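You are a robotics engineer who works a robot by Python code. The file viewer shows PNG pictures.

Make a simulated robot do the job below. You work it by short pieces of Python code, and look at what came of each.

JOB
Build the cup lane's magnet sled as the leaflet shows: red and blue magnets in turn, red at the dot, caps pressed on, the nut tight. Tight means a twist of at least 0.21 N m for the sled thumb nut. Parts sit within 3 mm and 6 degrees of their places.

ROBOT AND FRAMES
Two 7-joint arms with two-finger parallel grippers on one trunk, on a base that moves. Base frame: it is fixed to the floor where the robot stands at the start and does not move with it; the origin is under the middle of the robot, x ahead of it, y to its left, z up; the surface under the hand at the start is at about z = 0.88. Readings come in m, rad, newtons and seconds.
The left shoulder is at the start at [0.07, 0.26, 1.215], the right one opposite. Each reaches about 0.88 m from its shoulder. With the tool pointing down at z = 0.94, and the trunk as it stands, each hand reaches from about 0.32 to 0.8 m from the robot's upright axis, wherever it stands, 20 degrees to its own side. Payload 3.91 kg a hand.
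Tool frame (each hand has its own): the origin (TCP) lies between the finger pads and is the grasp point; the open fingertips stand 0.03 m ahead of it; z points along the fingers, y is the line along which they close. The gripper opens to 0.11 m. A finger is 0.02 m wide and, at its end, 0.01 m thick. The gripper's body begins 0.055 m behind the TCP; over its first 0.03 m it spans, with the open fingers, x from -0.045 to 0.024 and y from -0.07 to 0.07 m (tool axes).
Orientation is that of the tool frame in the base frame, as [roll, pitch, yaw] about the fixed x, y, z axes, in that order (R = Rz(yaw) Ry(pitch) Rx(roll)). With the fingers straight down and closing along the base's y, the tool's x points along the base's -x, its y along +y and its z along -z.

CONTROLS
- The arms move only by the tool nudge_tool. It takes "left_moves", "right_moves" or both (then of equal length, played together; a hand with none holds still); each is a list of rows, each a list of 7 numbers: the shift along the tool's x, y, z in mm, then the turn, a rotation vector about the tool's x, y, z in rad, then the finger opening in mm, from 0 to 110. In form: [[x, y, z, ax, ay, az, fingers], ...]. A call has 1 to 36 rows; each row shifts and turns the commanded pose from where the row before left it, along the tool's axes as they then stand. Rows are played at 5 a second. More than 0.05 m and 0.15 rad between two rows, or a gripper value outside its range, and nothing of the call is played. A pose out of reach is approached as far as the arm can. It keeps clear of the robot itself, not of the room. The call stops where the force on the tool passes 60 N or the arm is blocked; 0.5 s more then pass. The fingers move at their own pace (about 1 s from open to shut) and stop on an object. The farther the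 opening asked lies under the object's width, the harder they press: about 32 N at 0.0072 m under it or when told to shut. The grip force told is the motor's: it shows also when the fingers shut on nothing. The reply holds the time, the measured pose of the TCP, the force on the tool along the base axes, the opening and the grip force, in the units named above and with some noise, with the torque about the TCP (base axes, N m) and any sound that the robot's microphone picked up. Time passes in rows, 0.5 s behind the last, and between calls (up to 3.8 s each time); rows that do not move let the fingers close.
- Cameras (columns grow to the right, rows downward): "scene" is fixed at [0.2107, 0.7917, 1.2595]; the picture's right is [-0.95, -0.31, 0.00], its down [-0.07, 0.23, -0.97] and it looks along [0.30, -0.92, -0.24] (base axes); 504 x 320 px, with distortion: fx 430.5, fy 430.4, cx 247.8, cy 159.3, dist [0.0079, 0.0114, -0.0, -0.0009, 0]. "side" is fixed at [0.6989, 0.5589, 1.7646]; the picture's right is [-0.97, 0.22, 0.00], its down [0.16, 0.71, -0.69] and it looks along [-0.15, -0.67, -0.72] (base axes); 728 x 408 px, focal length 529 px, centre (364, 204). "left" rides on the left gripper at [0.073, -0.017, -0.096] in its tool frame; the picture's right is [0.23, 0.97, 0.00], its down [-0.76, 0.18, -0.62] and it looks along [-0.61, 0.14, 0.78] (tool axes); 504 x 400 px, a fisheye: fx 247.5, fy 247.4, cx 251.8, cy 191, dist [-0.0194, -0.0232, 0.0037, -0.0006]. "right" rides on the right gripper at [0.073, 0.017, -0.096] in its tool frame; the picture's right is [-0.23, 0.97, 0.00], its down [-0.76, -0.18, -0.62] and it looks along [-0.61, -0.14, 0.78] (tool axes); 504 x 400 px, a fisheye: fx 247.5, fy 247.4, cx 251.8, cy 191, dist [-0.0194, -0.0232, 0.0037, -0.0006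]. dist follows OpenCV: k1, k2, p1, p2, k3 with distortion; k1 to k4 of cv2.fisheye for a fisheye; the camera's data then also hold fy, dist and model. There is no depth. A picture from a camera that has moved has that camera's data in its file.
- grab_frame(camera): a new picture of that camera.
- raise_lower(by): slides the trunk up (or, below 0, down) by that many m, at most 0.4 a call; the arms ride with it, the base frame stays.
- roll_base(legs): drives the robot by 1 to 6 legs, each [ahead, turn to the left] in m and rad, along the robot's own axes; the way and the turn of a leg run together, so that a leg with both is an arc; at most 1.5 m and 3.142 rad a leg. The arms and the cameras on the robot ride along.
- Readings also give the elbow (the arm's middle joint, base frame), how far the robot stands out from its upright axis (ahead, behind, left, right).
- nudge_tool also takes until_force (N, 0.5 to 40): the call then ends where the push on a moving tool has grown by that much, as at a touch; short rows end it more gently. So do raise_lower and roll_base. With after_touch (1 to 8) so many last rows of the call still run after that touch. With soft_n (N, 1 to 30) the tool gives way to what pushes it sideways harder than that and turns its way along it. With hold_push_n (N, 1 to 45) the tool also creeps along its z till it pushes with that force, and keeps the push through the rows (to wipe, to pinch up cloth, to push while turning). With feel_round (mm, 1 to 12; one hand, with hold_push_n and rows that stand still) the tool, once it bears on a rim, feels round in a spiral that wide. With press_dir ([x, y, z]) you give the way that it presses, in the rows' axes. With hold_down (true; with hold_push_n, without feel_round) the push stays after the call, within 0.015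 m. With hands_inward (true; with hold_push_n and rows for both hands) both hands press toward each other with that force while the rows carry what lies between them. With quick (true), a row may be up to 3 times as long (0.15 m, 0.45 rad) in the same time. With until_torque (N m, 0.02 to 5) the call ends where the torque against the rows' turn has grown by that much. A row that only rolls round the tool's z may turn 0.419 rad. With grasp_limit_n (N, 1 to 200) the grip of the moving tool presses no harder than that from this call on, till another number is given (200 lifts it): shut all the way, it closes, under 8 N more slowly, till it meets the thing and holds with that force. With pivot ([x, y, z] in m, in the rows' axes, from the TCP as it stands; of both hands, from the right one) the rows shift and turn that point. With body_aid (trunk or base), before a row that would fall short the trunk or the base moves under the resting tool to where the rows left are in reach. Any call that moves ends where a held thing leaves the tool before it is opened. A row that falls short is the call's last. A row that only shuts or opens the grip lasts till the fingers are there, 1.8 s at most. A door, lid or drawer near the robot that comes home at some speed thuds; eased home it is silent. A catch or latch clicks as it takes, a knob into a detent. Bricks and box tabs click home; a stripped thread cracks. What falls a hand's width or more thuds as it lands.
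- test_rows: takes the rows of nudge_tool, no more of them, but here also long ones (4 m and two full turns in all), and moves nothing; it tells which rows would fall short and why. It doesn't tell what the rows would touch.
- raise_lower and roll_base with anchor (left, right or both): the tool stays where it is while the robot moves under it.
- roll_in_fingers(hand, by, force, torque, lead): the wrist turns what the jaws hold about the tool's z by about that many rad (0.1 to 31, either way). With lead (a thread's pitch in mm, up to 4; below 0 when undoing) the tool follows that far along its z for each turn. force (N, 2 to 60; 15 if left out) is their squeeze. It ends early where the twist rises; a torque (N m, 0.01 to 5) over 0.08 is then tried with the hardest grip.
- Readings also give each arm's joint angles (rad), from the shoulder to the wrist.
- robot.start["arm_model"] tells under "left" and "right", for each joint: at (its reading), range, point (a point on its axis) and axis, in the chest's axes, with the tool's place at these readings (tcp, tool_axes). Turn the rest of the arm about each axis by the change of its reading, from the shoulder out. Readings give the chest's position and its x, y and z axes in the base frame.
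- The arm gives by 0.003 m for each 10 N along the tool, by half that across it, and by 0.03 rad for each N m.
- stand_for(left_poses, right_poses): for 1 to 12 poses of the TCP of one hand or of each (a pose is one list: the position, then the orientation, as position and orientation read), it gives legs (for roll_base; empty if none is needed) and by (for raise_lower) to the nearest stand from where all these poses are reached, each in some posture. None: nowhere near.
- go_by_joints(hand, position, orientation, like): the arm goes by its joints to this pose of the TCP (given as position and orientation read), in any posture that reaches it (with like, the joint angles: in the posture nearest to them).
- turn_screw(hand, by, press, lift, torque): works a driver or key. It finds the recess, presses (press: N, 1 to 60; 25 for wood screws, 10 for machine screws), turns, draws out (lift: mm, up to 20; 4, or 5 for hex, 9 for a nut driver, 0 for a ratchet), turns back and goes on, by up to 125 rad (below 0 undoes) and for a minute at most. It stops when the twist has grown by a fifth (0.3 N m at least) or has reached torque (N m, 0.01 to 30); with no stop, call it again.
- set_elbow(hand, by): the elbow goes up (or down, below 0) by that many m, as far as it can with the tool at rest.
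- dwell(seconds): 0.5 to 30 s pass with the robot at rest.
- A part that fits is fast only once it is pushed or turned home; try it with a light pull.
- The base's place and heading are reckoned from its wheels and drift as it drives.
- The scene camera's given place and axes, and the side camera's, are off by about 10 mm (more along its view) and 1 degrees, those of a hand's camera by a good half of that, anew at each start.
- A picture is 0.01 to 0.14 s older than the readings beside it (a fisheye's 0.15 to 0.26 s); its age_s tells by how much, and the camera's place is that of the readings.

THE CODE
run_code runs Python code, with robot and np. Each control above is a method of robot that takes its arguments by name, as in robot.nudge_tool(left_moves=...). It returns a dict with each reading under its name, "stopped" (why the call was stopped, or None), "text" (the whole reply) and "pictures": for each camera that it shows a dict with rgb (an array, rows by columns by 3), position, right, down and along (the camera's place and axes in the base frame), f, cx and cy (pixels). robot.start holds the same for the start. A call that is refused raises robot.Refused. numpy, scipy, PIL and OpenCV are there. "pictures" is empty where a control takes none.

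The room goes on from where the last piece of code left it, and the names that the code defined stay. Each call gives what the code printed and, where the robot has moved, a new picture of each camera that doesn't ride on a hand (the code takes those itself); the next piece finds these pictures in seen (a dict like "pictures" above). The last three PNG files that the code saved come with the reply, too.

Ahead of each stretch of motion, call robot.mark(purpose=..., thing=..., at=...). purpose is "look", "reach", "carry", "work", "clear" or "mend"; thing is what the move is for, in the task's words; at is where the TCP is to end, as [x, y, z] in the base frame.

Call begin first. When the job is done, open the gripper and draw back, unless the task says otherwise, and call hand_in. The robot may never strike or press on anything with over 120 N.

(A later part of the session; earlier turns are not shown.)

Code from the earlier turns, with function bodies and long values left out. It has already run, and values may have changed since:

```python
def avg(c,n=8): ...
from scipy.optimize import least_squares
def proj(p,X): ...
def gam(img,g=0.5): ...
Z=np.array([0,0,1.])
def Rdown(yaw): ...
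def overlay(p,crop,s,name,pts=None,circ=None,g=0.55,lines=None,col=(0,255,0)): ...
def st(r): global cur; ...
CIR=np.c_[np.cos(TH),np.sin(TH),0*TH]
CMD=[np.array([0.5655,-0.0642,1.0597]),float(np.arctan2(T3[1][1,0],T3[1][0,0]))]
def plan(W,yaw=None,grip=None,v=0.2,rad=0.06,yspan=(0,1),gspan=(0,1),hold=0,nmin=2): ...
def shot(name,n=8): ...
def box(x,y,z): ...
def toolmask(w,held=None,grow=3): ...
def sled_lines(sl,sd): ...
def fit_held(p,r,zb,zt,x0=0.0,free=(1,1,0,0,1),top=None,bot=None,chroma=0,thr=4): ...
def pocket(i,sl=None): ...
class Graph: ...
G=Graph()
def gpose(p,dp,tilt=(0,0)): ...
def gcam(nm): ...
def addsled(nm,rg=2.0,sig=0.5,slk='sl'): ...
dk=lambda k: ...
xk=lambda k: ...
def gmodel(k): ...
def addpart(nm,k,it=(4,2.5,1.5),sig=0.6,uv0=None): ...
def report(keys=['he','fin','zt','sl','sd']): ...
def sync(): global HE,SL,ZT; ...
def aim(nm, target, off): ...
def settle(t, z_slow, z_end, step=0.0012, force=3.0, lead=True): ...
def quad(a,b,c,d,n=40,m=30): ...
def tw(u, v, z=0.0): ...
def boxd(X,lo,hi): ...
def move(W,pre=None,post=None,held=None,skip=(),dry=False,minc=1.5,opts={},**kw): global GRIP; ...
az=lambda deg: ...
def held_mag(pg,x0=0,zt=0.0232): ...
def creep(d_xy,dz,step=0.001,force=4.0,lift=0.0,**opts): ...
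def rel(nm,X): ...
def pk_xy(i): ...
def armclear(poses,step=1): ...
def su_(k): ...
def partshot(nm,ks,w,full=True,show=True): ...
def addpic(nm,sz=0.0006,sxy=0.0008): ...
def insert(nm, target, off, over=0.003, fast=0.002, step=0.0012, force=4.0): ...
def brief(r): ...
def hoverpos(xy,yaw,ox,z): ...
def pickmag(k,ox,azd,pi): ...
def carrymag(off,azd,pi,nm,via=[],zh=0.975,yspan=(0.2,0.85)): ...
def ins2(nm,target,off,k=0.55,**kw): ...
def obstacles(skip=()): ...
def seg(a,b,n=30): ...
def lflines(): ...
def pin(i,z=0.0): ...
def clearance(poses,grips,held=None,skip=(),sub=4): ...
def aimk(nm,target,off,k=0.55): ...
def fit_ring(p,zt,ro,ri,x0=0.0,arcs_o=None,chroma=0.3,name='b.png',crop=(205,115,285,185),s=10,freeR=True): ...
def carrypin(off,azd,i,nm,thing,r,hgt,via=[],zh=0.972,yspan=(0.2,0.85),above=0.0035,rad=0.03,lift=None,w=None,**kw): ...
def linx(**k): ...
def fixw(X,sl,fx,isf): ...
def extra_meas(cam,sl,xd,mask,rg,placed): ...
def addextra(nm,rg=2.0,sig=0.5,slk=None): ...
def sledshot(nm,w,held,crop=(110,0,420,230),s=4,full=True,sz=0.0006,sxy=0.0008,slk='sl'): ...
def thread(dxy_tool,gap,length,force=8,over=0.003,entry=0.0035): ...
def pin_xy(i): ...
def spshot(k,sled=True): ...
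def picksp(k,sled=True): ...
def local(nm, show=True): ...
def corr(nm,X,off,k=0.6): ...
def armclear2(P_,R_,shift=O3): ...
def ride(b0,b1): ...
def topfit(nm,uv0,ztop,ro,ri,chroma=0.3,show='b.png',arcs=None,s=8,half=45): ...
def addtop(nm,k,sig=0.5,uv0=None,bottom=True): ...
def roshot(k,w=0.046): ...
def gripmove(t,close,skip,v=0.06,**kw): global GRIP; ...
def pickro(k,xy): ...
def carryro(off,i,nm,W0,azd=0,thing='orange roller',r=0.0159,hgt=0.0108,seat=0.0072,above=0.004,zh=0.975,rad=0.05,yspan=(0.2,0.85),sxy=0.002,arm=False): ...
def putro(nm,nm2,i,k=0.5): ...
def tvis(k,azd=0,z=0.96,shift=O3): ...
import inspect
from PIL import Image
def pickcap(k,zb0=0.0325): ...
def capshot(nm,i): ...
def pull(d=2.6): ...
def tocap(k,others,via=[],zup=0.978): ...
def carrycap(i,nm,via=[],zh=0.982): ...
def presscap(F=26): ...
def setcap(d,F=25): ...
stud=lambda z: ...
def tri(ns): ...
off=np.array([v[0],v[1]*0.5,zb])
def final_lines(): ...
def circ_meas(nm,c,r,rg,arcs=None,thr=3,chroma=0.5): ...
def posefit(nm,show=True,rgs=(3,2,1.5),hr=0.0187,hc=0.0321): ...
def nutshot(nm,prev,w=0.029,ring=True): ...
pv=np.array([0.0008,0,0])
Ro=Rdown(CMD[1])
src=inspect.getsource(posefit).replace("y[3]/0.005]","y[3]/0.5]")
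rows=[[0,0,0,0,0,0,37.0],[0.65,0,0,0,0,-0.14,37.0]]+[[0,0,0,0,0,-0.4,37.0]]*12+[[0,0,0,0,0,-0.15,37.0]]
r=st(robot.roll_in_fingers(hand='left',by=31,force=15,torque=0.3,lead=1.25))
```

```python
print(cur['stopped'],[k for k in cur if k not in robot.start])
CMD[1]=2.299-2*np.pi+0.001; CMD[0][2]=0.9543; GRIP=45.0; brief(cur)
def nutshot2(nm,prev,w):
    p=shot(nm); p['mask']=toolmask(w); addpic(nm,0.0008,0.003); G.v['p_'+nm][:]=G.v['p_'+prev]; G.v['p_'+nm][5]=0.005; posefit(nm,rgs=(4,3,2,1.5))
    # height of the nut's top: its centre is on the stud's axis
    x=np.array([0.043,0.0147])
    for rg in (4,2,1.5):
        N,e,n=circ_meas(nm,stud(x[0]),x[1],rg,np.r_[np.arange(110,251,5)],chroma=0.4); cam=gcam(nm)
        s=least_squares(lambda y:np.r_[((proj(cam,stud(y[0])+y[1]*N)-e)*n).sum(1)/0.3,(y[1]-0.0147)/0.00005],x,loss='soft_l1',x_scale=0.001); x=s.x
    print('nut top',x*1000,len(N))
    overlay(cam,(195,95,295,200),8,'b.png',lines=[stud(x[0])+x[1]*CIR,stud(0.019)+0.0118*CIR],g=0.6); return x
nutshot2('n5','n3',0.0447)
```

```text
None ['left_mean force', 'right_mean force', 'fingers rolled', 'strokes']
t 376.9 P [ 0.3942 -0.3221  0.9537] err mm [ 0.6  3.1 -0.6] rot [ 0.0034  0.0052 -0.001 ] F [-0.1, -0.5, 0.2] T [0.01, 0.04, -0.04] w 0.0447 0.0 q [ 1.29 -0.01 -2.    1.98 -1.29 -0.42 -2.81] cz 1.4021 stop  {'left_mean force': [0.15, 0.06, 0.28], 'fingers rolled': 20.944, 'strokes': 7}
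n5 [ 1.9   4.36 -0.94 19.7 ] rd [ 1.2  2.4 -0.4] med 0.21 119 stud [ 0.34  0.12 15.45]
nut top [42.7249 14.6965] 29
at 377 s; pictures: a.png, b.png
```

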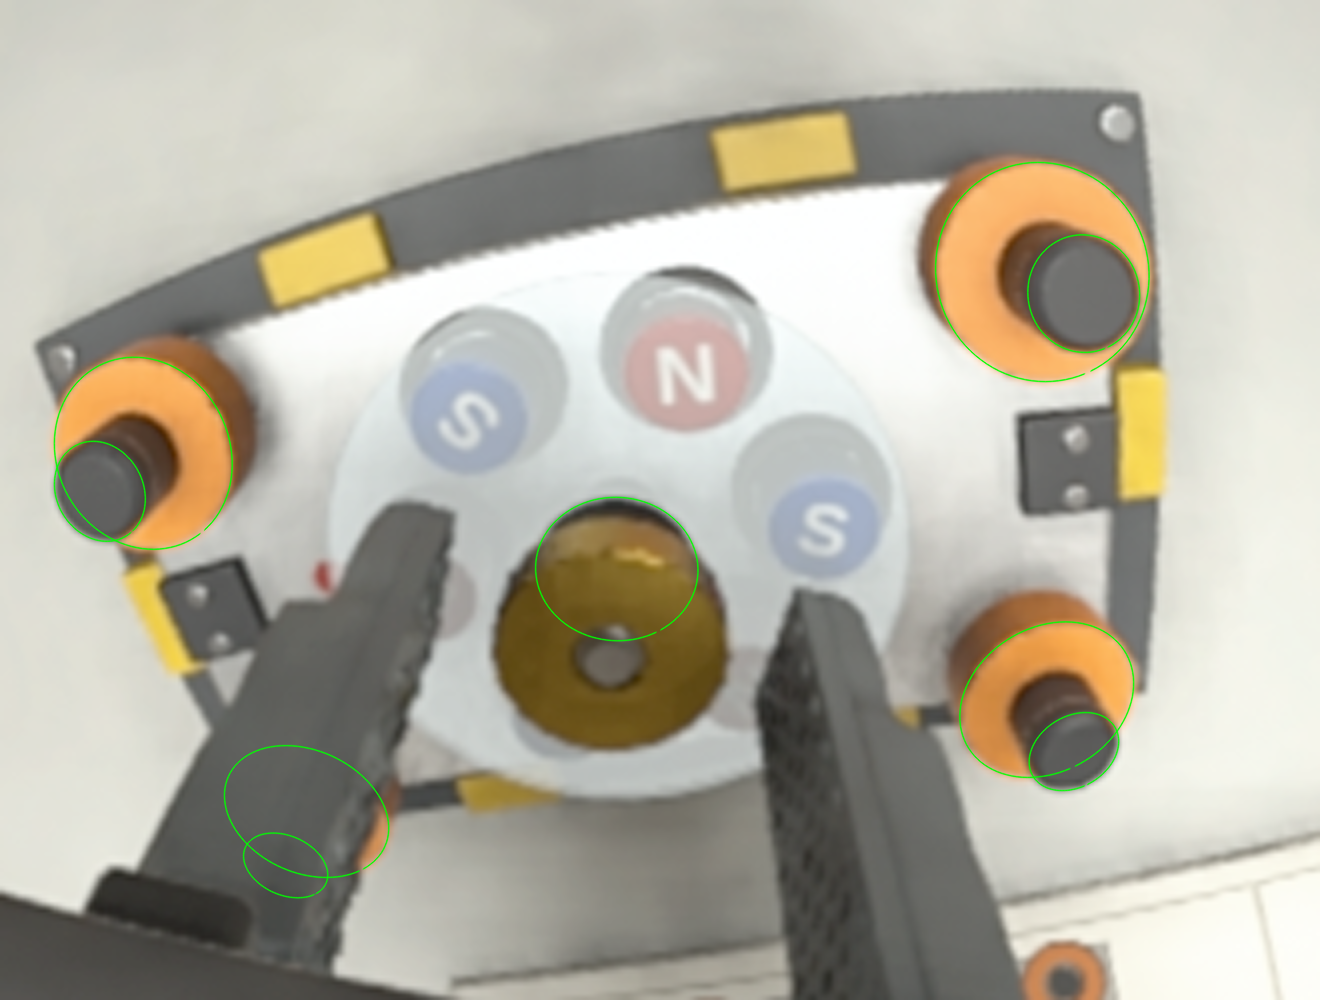

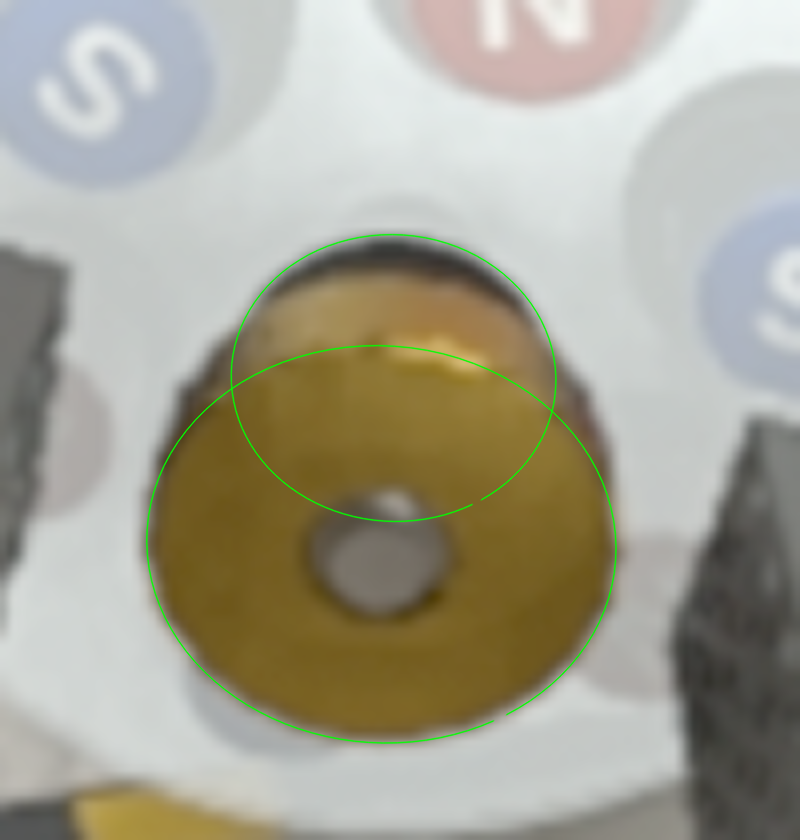

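```python
robot.mark(purpose='work',thing='sled thumb nut',at=(stud(0.0287)+Z*0.0305).round(4).tolist())
r=st(robot.roll_in_fingers(hand='left',by=12,force=15,torque=0.3,lead=1.25)); print(r['text'])
```

```text
clock: 430.5
left_position: [0.3901, -0.3222, 0.9527]
left_orientation: [3.14, -0.004, 2.874]
left_force: [-0.6, 0.5, -0.1]
left_mean force: [0.29, 0.16, -0.02]
left_ft_torque: [0.01, 0.0, 0.01]
left_grip_width: 0.0444
left_finger_force: 0.0
left_joint angles: [1.246, 0.002, -1.936, 1.974, -1.361, -0.435, -2.241]
left_elbow: [0.6136, -0.255, 1.2693]
right_position: [0.1379, -0.7204, 1.3306]
right_orientation: [3.141, 0.0, 2.385]
right_force: [-0.1, -0.7, 0.4]
right_mean force: [-0.05, -0.25, 0.12]
right_ft_torque: [0.0, 0.01, 0.04]
right_grip_width: 0.11
right_finger_force: 0.1
right_joint angles: [-0.3, 2.316, 0.398, 2.117, -1.155, 0.586, 2.51]
right_elbow: [-0.0952, -0.6402, 1.6452]
trunk travel left (down, up): [-0.912, 0.028]
robot x, y, heading: [0.1429, -0.1333, -0.75]
stands out: [0.504, 0.284, 0.325, 0.614]
chest position: [0.1423, -0.1341, 1.4011]
chest axes: [[0.7285, -0.6851, -0.0001], [0.6851, 0.7285, 0.0002], [0.0, -0.0002, 1.0]]
fingers rolled: 12.008
strokes: 5
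at 430 s; pictures: scene, side
```

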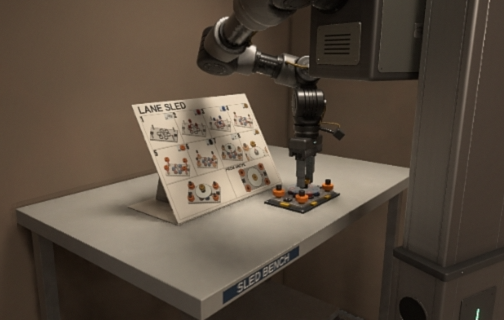

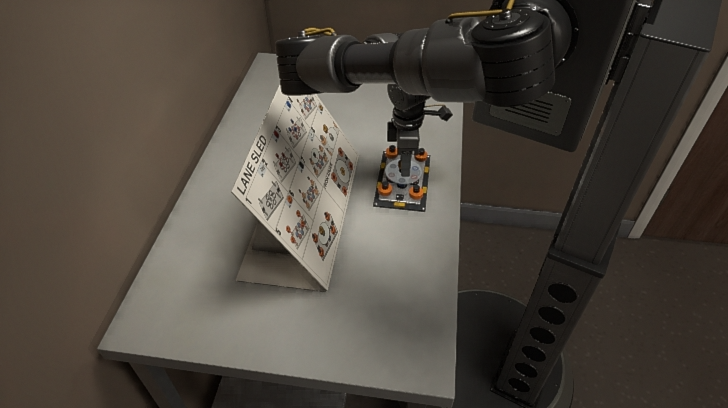

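```python
print(cur['stopped'],[k for k in cur if k not in robot.start])
CMD[1]=2.874-2*np.pi+0.001; CMD[0]=np.array(cur['left_position'])-np.array([0.001,0.003,0]); brief(cur)
nutshot2('n6','n5',0.0444)
```

```text
None ['left_mean force', 'right_mean force', 'fingers rolled', 'strokes']
t 430.5 P [ 0.3901 -0.3222  0.9527] err mm [1. 3. 0.] rot [ 0.0026  0.0034 -0.001 ] F [-0.6, 0.5, -0.1] T [0.01, 0.0, 0.01] w 0.0444 0.0 q [ 1.25  0.   -1.94  1.97 -1.36 -0.44 -2.24] cz 1.4011 stop  {'left_mean force': [0.29, 0.16, -0.02], 'fingers rolled': 12.008, 'strokes': 5}
n6 [ 3.71  5.26 -1.15 16.55] rd [1.7 2.9 0.1] med 0.32 102 stud [-2.61  0.11 13.63]
nut top [42.6906 14.6894] 29
at 430 s; pictures: a.png, b.png
```

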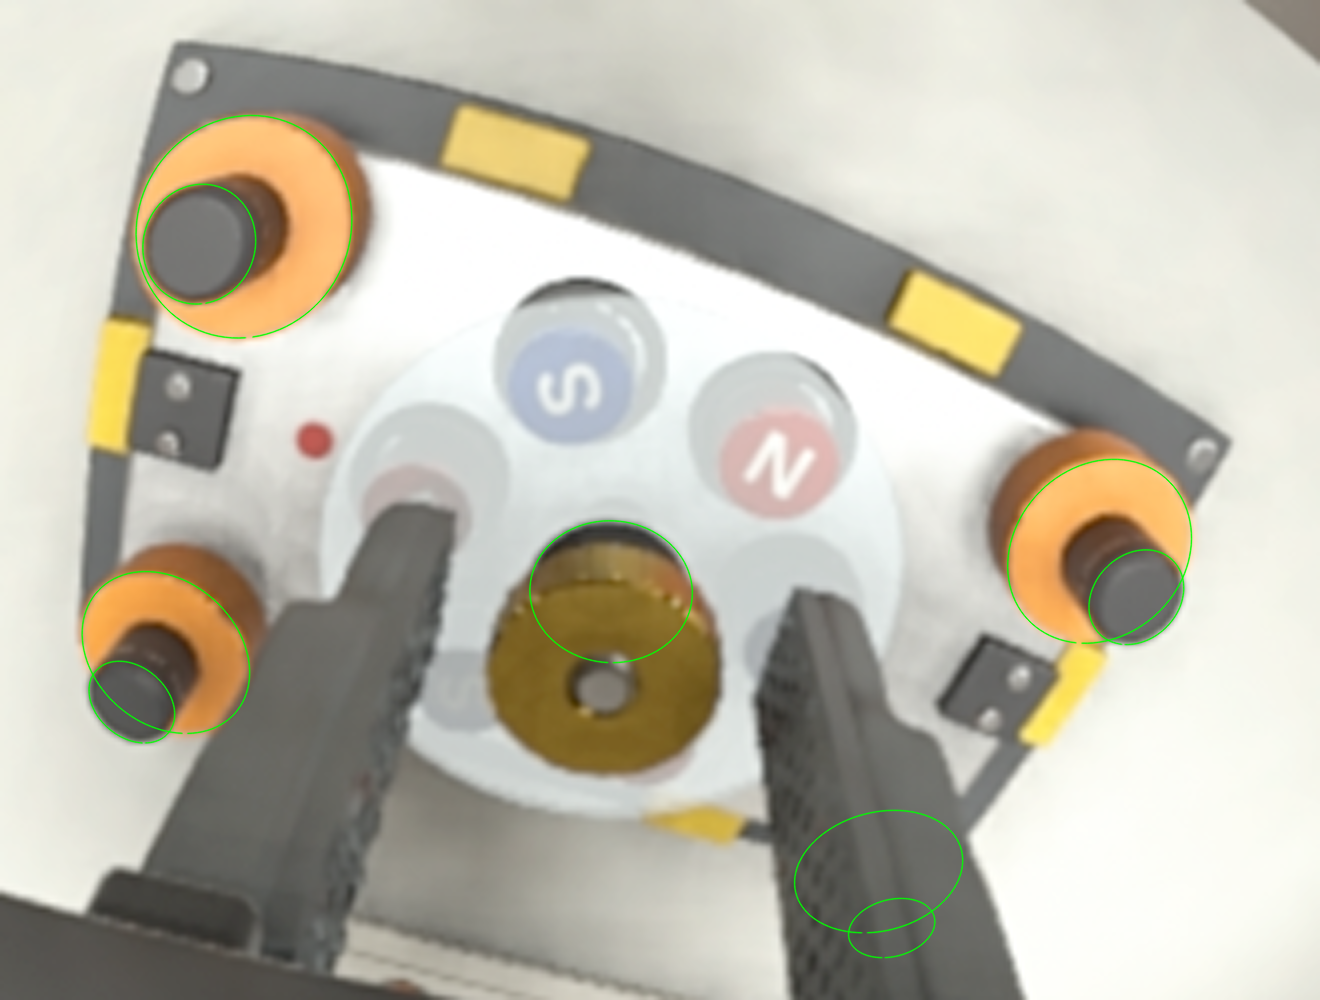

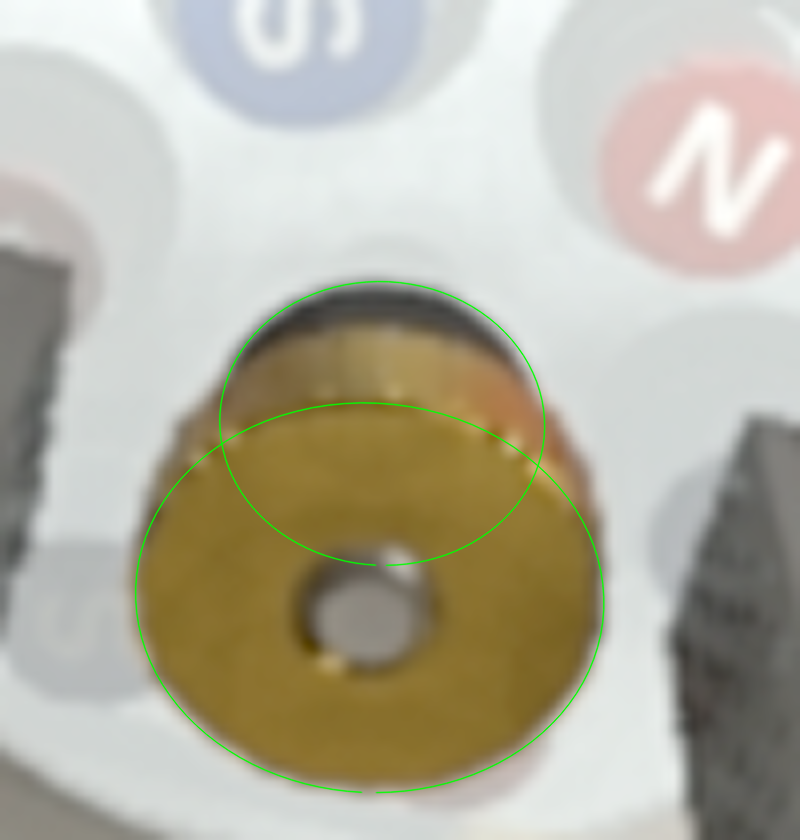

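```python
robot.mark(purpose='work',thing='sled thumb nut',at=(stud(0.0287)+Z*0.029).round(4).tolist())
rows=[[-2.6,0.1,0,0,0,-0.14,44.0],[0,0,0,0,0,-0.4,38.0],[0,0,0,0,0,-0.4,38.0],[0,0,0,0,0,-0.3,38.0],[0,0,0,0,0,0,38.0],[0,0,0,0,0,0,0.0],[0,0,0,0,0,0,0.0],[0,0,0,0,0,0,0.0]]
assert 'short' not in robot.test_rows(left_moves=rows)['text']
r=st(robot.nudge_tool(left_moves=rows)); CMD[0]=CMD[0]+Rdown(CMD[1])@np.array([-0.0026,0.0001,0]); CMD[1]+=1.24; GRIP=0.0; brief(r)
nutshot2('n7','n6',0.0285)
```

```text
t 433.0 P [ 0.3927 -0.3223  0.9516] err mm [ 1.1  3.5 -1.1] rot [0.0025 0.0002 0.0012] F [-1.0, 2.4, -0.1] T [0.03, 0.12, 0.05] w 0.0286 32.1 q [ 1.34 -0.04 -2.06  1.98 -1.21 -0.4  -0.97] cz 1.401 stop  {'left_mean force': [-0.13, 0.33, 0.12]}
n7 [ 3.26  4.51 -1.09 17.96] rd [ 1.2  3.3 -1. ] med 0.33 102 stud [-0.9   0.07 13.7 ]
nut top [42.4901 14.7076] 22
at 433 s; pictures: scene, side, a.png, b.png
```

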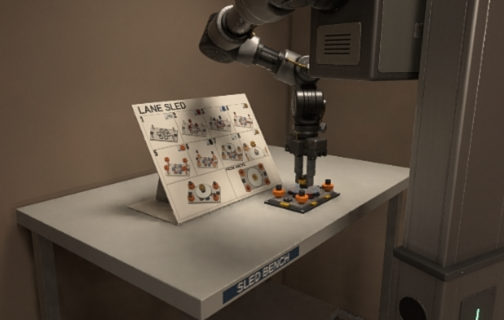

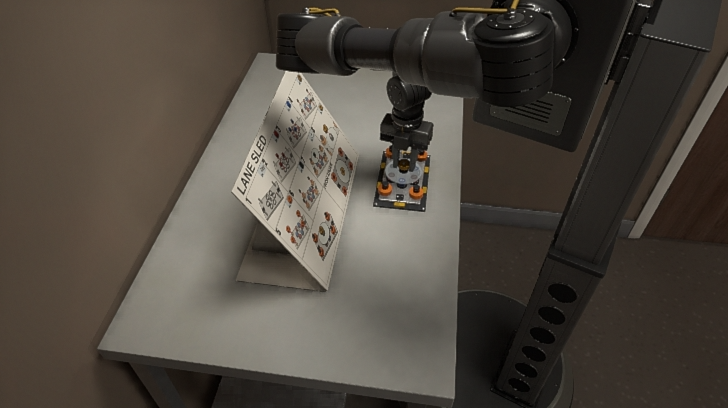

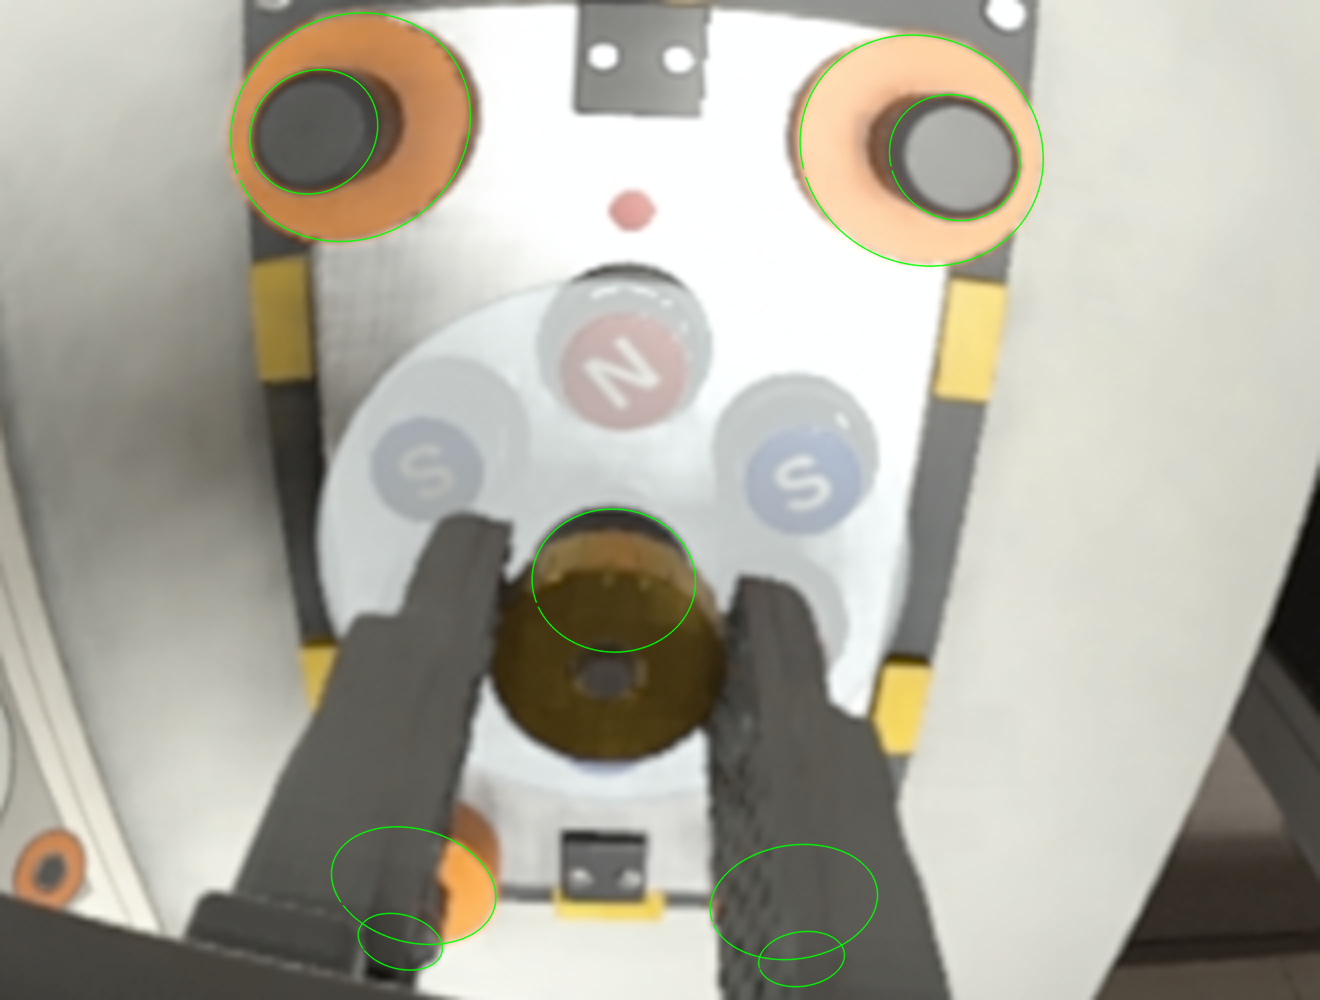

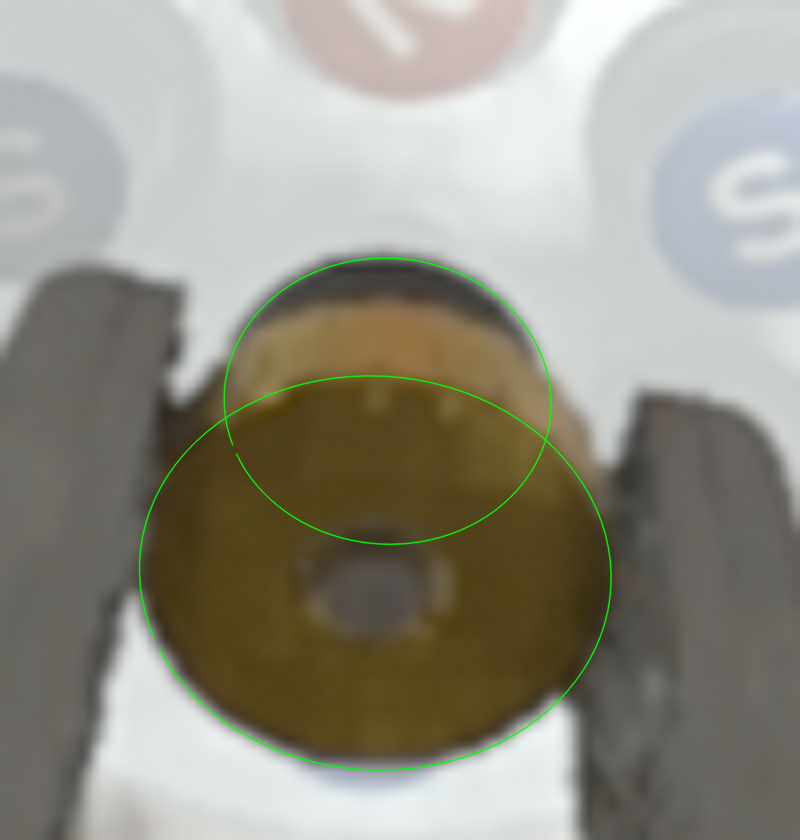

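```python
r=st(robot.nudge_tool(left_moves=[[0,0,0,0,0,0.04,0.0]]*16,pivot=[-0.0008,0,0],until_torque=0.3)); print(r['text'])
```

```text
clock: 436.1
left_position: [0.3931, -0.3221, 0.953]
left_orientation: [3.137, 0.002, -2.533]
left_force: [0.2, 1.4, 0.5]
left_ft_torque: [-0.1, 0.01, -0.2]
left_grip_width: 0.0284
left_finger_force: 31.6
left_joint angles: [1.361, -0.051, -2.089, 1.986, -1.182, -0.387, -1.333]
left_elbow: [0.6048, -0.2776, 1.3073]
right_position: [0.1379, -0.7204, 1.3306]
right_orientation: [3.141, 0.0, 2.385]
right_force: [0.0, -0.4, -0.4]
right_ft_torque: [-0.02, -0.02, 0.0]
right_grip_width: 0.11
right_finger_force: 0.1
right_joint angles: [-0.3, 2.316, 0.398, 2.117, -1.155, 0.586, 2.51]
right_elbow: [-0.0952, -0.6402, 1.6452]
left joints allow a turn about the tool's z of: [1.745, -4.363]
trunk travel left (down, up): [-0.911, 0.029]
robot x, y, heading: [0.1429, -0.1333, -0.75]
stands out: [0.51, 0.284, 0.324, 0.614]
chest position: [0.1423, -0.134, 1.401]
chest axes: [[0.7284, -0.6851, -0.0001], [0.6851, 0.7284, 0.0001], [0.0, -0.0001, 1.0]]
stopped in row 10 (left hand): the torque grew by the amount asked; the commanded pose is now the measured one
at 436 s; pictures: scene, side
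```

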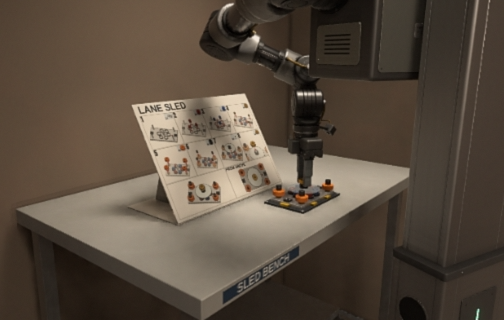

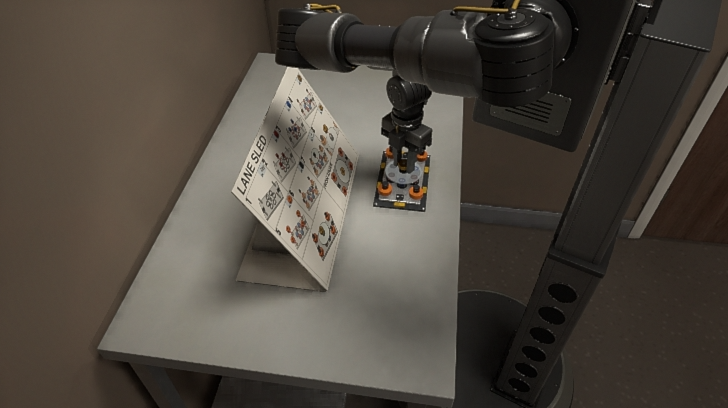

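```python
r=st(robot.nudge_tool(left_moves=[[0,0,0,0,0,0.02,0.0]]*2+[[0,0,0,0,0,0,0.0]]*2,pivot=[-0.0008,0,0]))
print({k:r[k] for k in ['clock','left_position','left_orientation','left_force','left_ft_torque','left_grip_width','left_finger_force','left_joint angles','stopped']},r.get('heard'))
```

```text
{'clock': 437.0, 'left_position': [0.393, -0.3222, 0.953], 'left_orientation': [3.135, 0.001, -2.555], 'left_force': [-0.8, 0.1, 0.8], 'left_ft_torque': [-0.03, 0.03, 0.37], 'left_grip_width': 0.0284, 'left_finger_force': 31.8, 'left_joint angles': [1.363, -0.052, -2.091, 1.986, -1.18, -0.386, -1.358], 'stopped': None} None
at 437 s; pictures: scene, side
```

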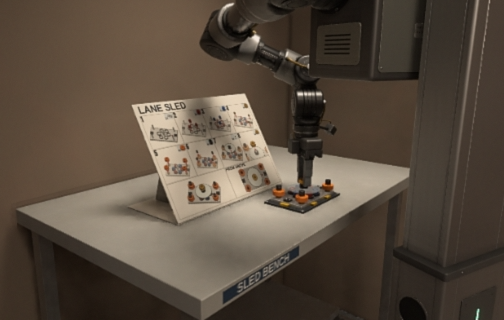

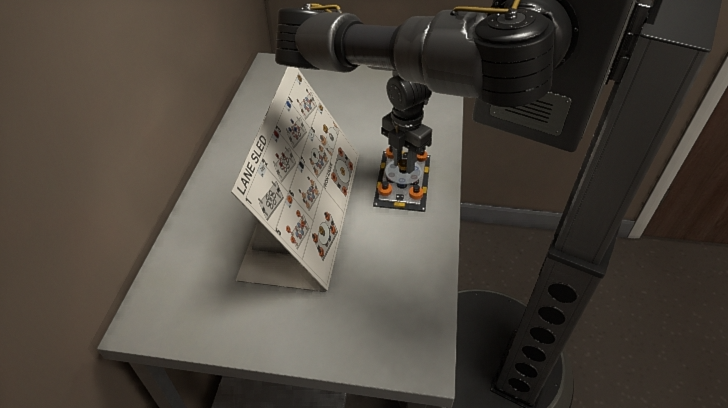

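```python
CMD[1]=-2.567; CMD[0]=np.array([0.3925,-0.325,0.953]); GRIP=0.0
for top in [1.07,1.05,1.03]:
    W=[np.r_[CMD[0][:2],1.0],np.r_[CMD[0][:2]+Rdown(az(0))[:2,:2]@np.array([0.0,0.03]),top]]
    GRIP=46.0; rows,end,poses=plan(W,grip=70,gspan=(0.45,0.9),rad=0.03,v=0.15,hold=1); rows=[[0,0,0,0,0,0,46.0]]+rows
    tt=robot.test_rows(left_moves=rows)['text']; print(top,tt)
    if 'short' not in tt: break
print(clearance(poses,[r_[6] for r_ in rows[1:]]),armclear(poses,2))
robot.mark(purpose='clear',thing='sled thumb nut',at=end[0].round(4).tolist())
r=st(robot.nudge_tool(left_moves=rows)); CMD[0]=end[0].copy(); GRIP=70.0; brief(r)
p=shot('fin',12); p['mask']=toolmask(0.07); addpic('fin',0.001,0.003)
Image.fromarray(gam(p['rgb'][0:230,120:400],0.85).astype(np.uint8)).resize((1400,1150),Image.BICUBIC).save('a.png')
s=avg('scene',12)['rgb']; sd=avg('side',12)['rgb']
Image.fromarray(gam(s[165:220,255:350],0.7).astype(np.uint8)).resize((1330,770),Image.BICUBIC).save('b.png')
Image.fromarray(gam(sd[138:220,362:444],0.7).astype(np.uint8)).resize((984,984),Image.BICUBIC).save('c.png')
```

```text
1.07 every row is in reach
{'placed/tip': 11.1} [(90, 181), (115, 198), (170, 221), (212, 235), (229, 237)]
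t 439.6 P [ 0.3816 -0.3514  1.0682] err mm [ 0.4  1.4 -1.8] rot [0.0039 0.0025 0.004 ] F [0.8, 0.4, 0.2] T [0.04, -0.01, 0.02] w 0.0703 0.0 q [ 1.63 -0.11 -1.91  2.12 -1.24 -0.13 -1.18] cz 1.401 stop
at 440 s; pictures: scene, side, a.png, b.png, c.png
```

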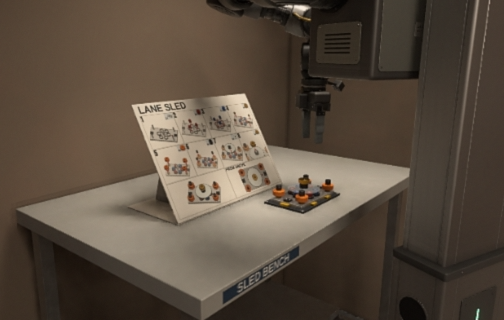

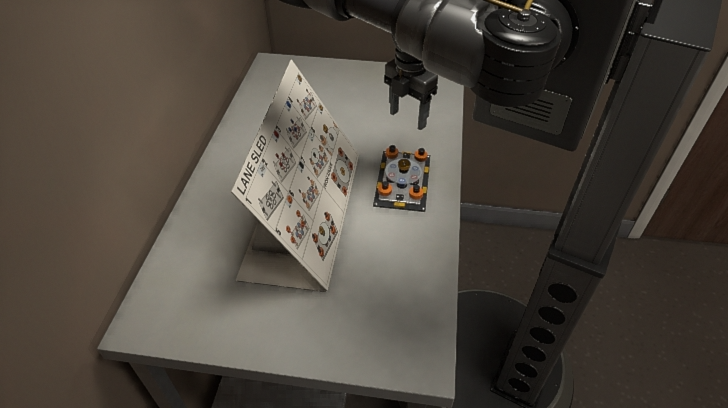

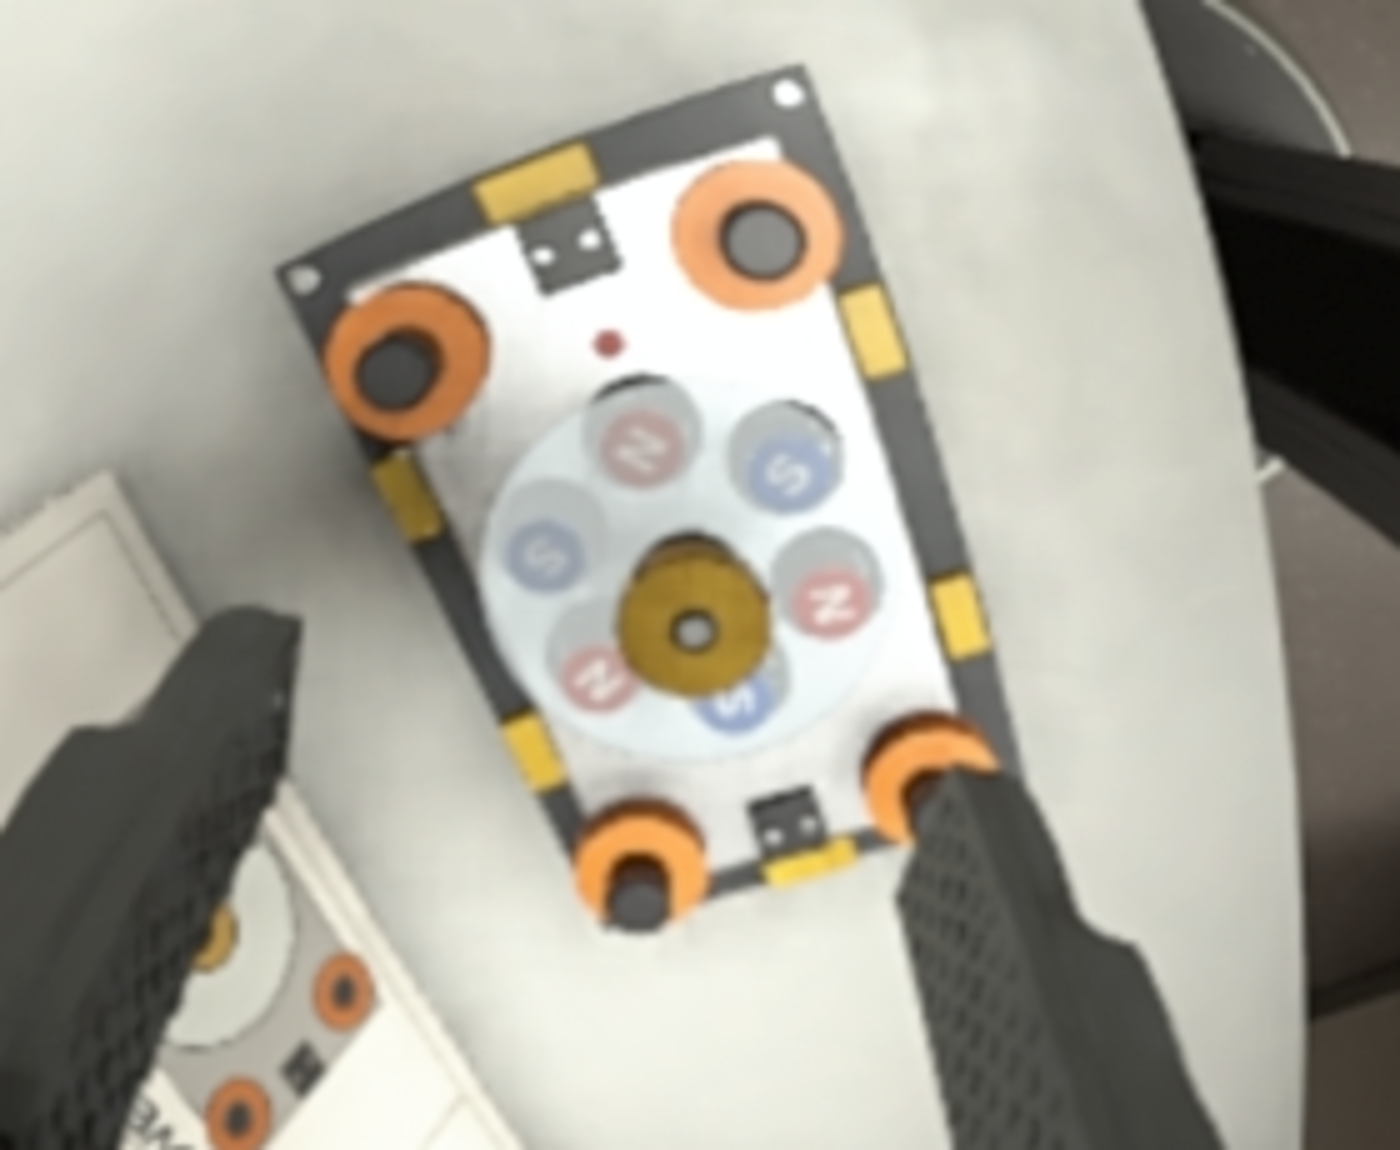

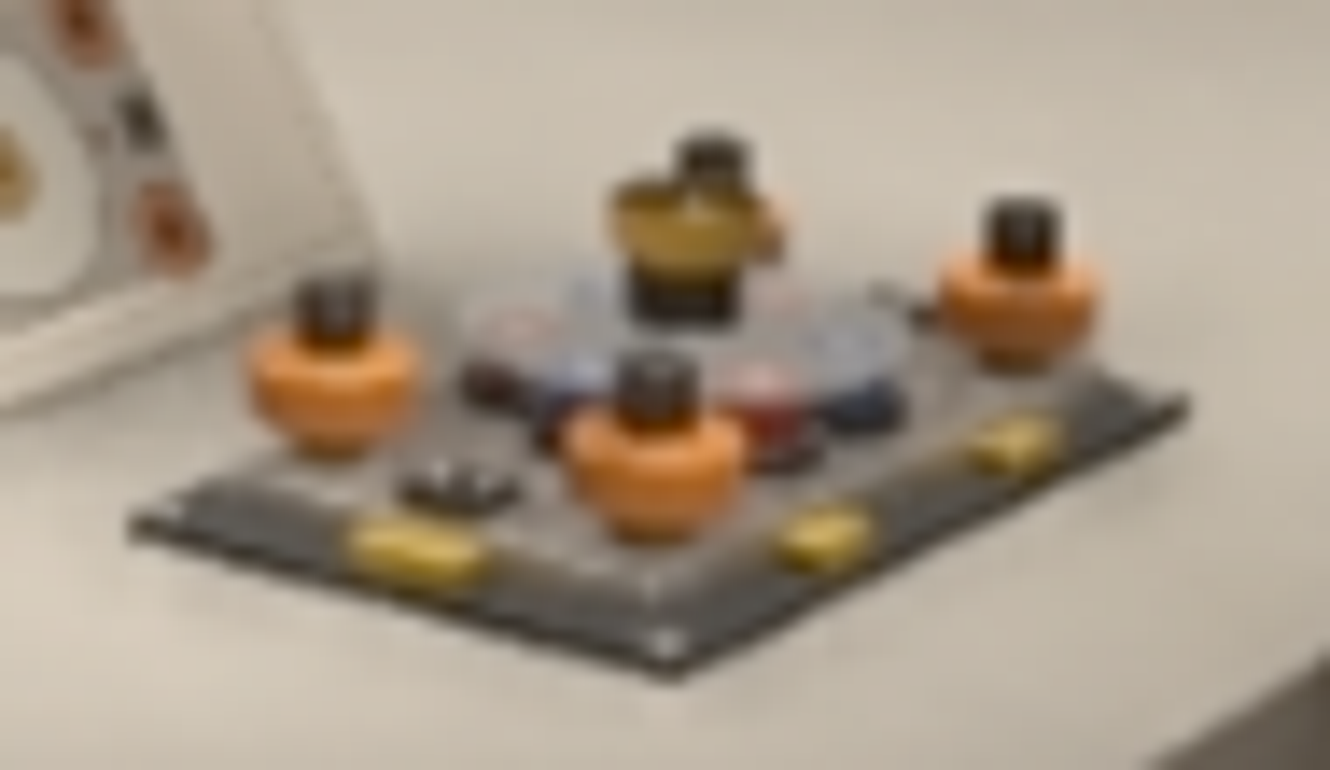

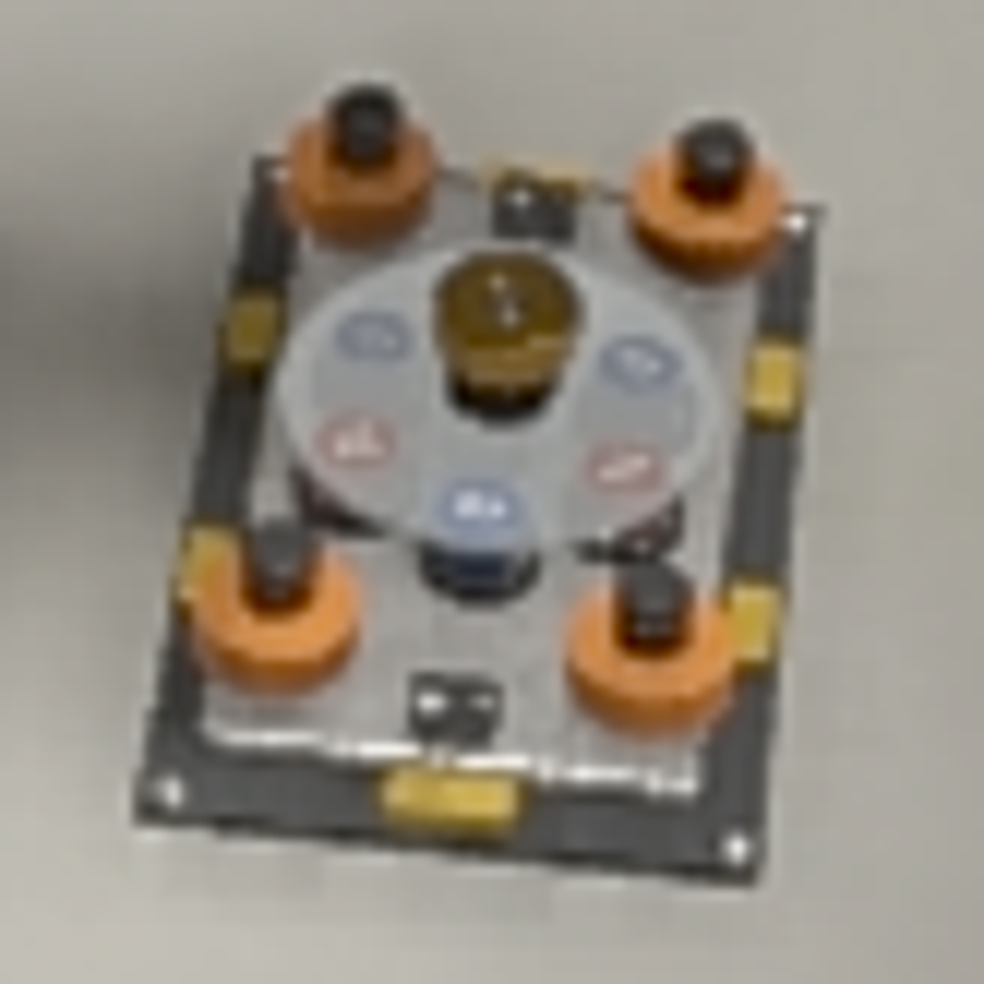

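Request:
hand_in()

```text
Handed in.
```

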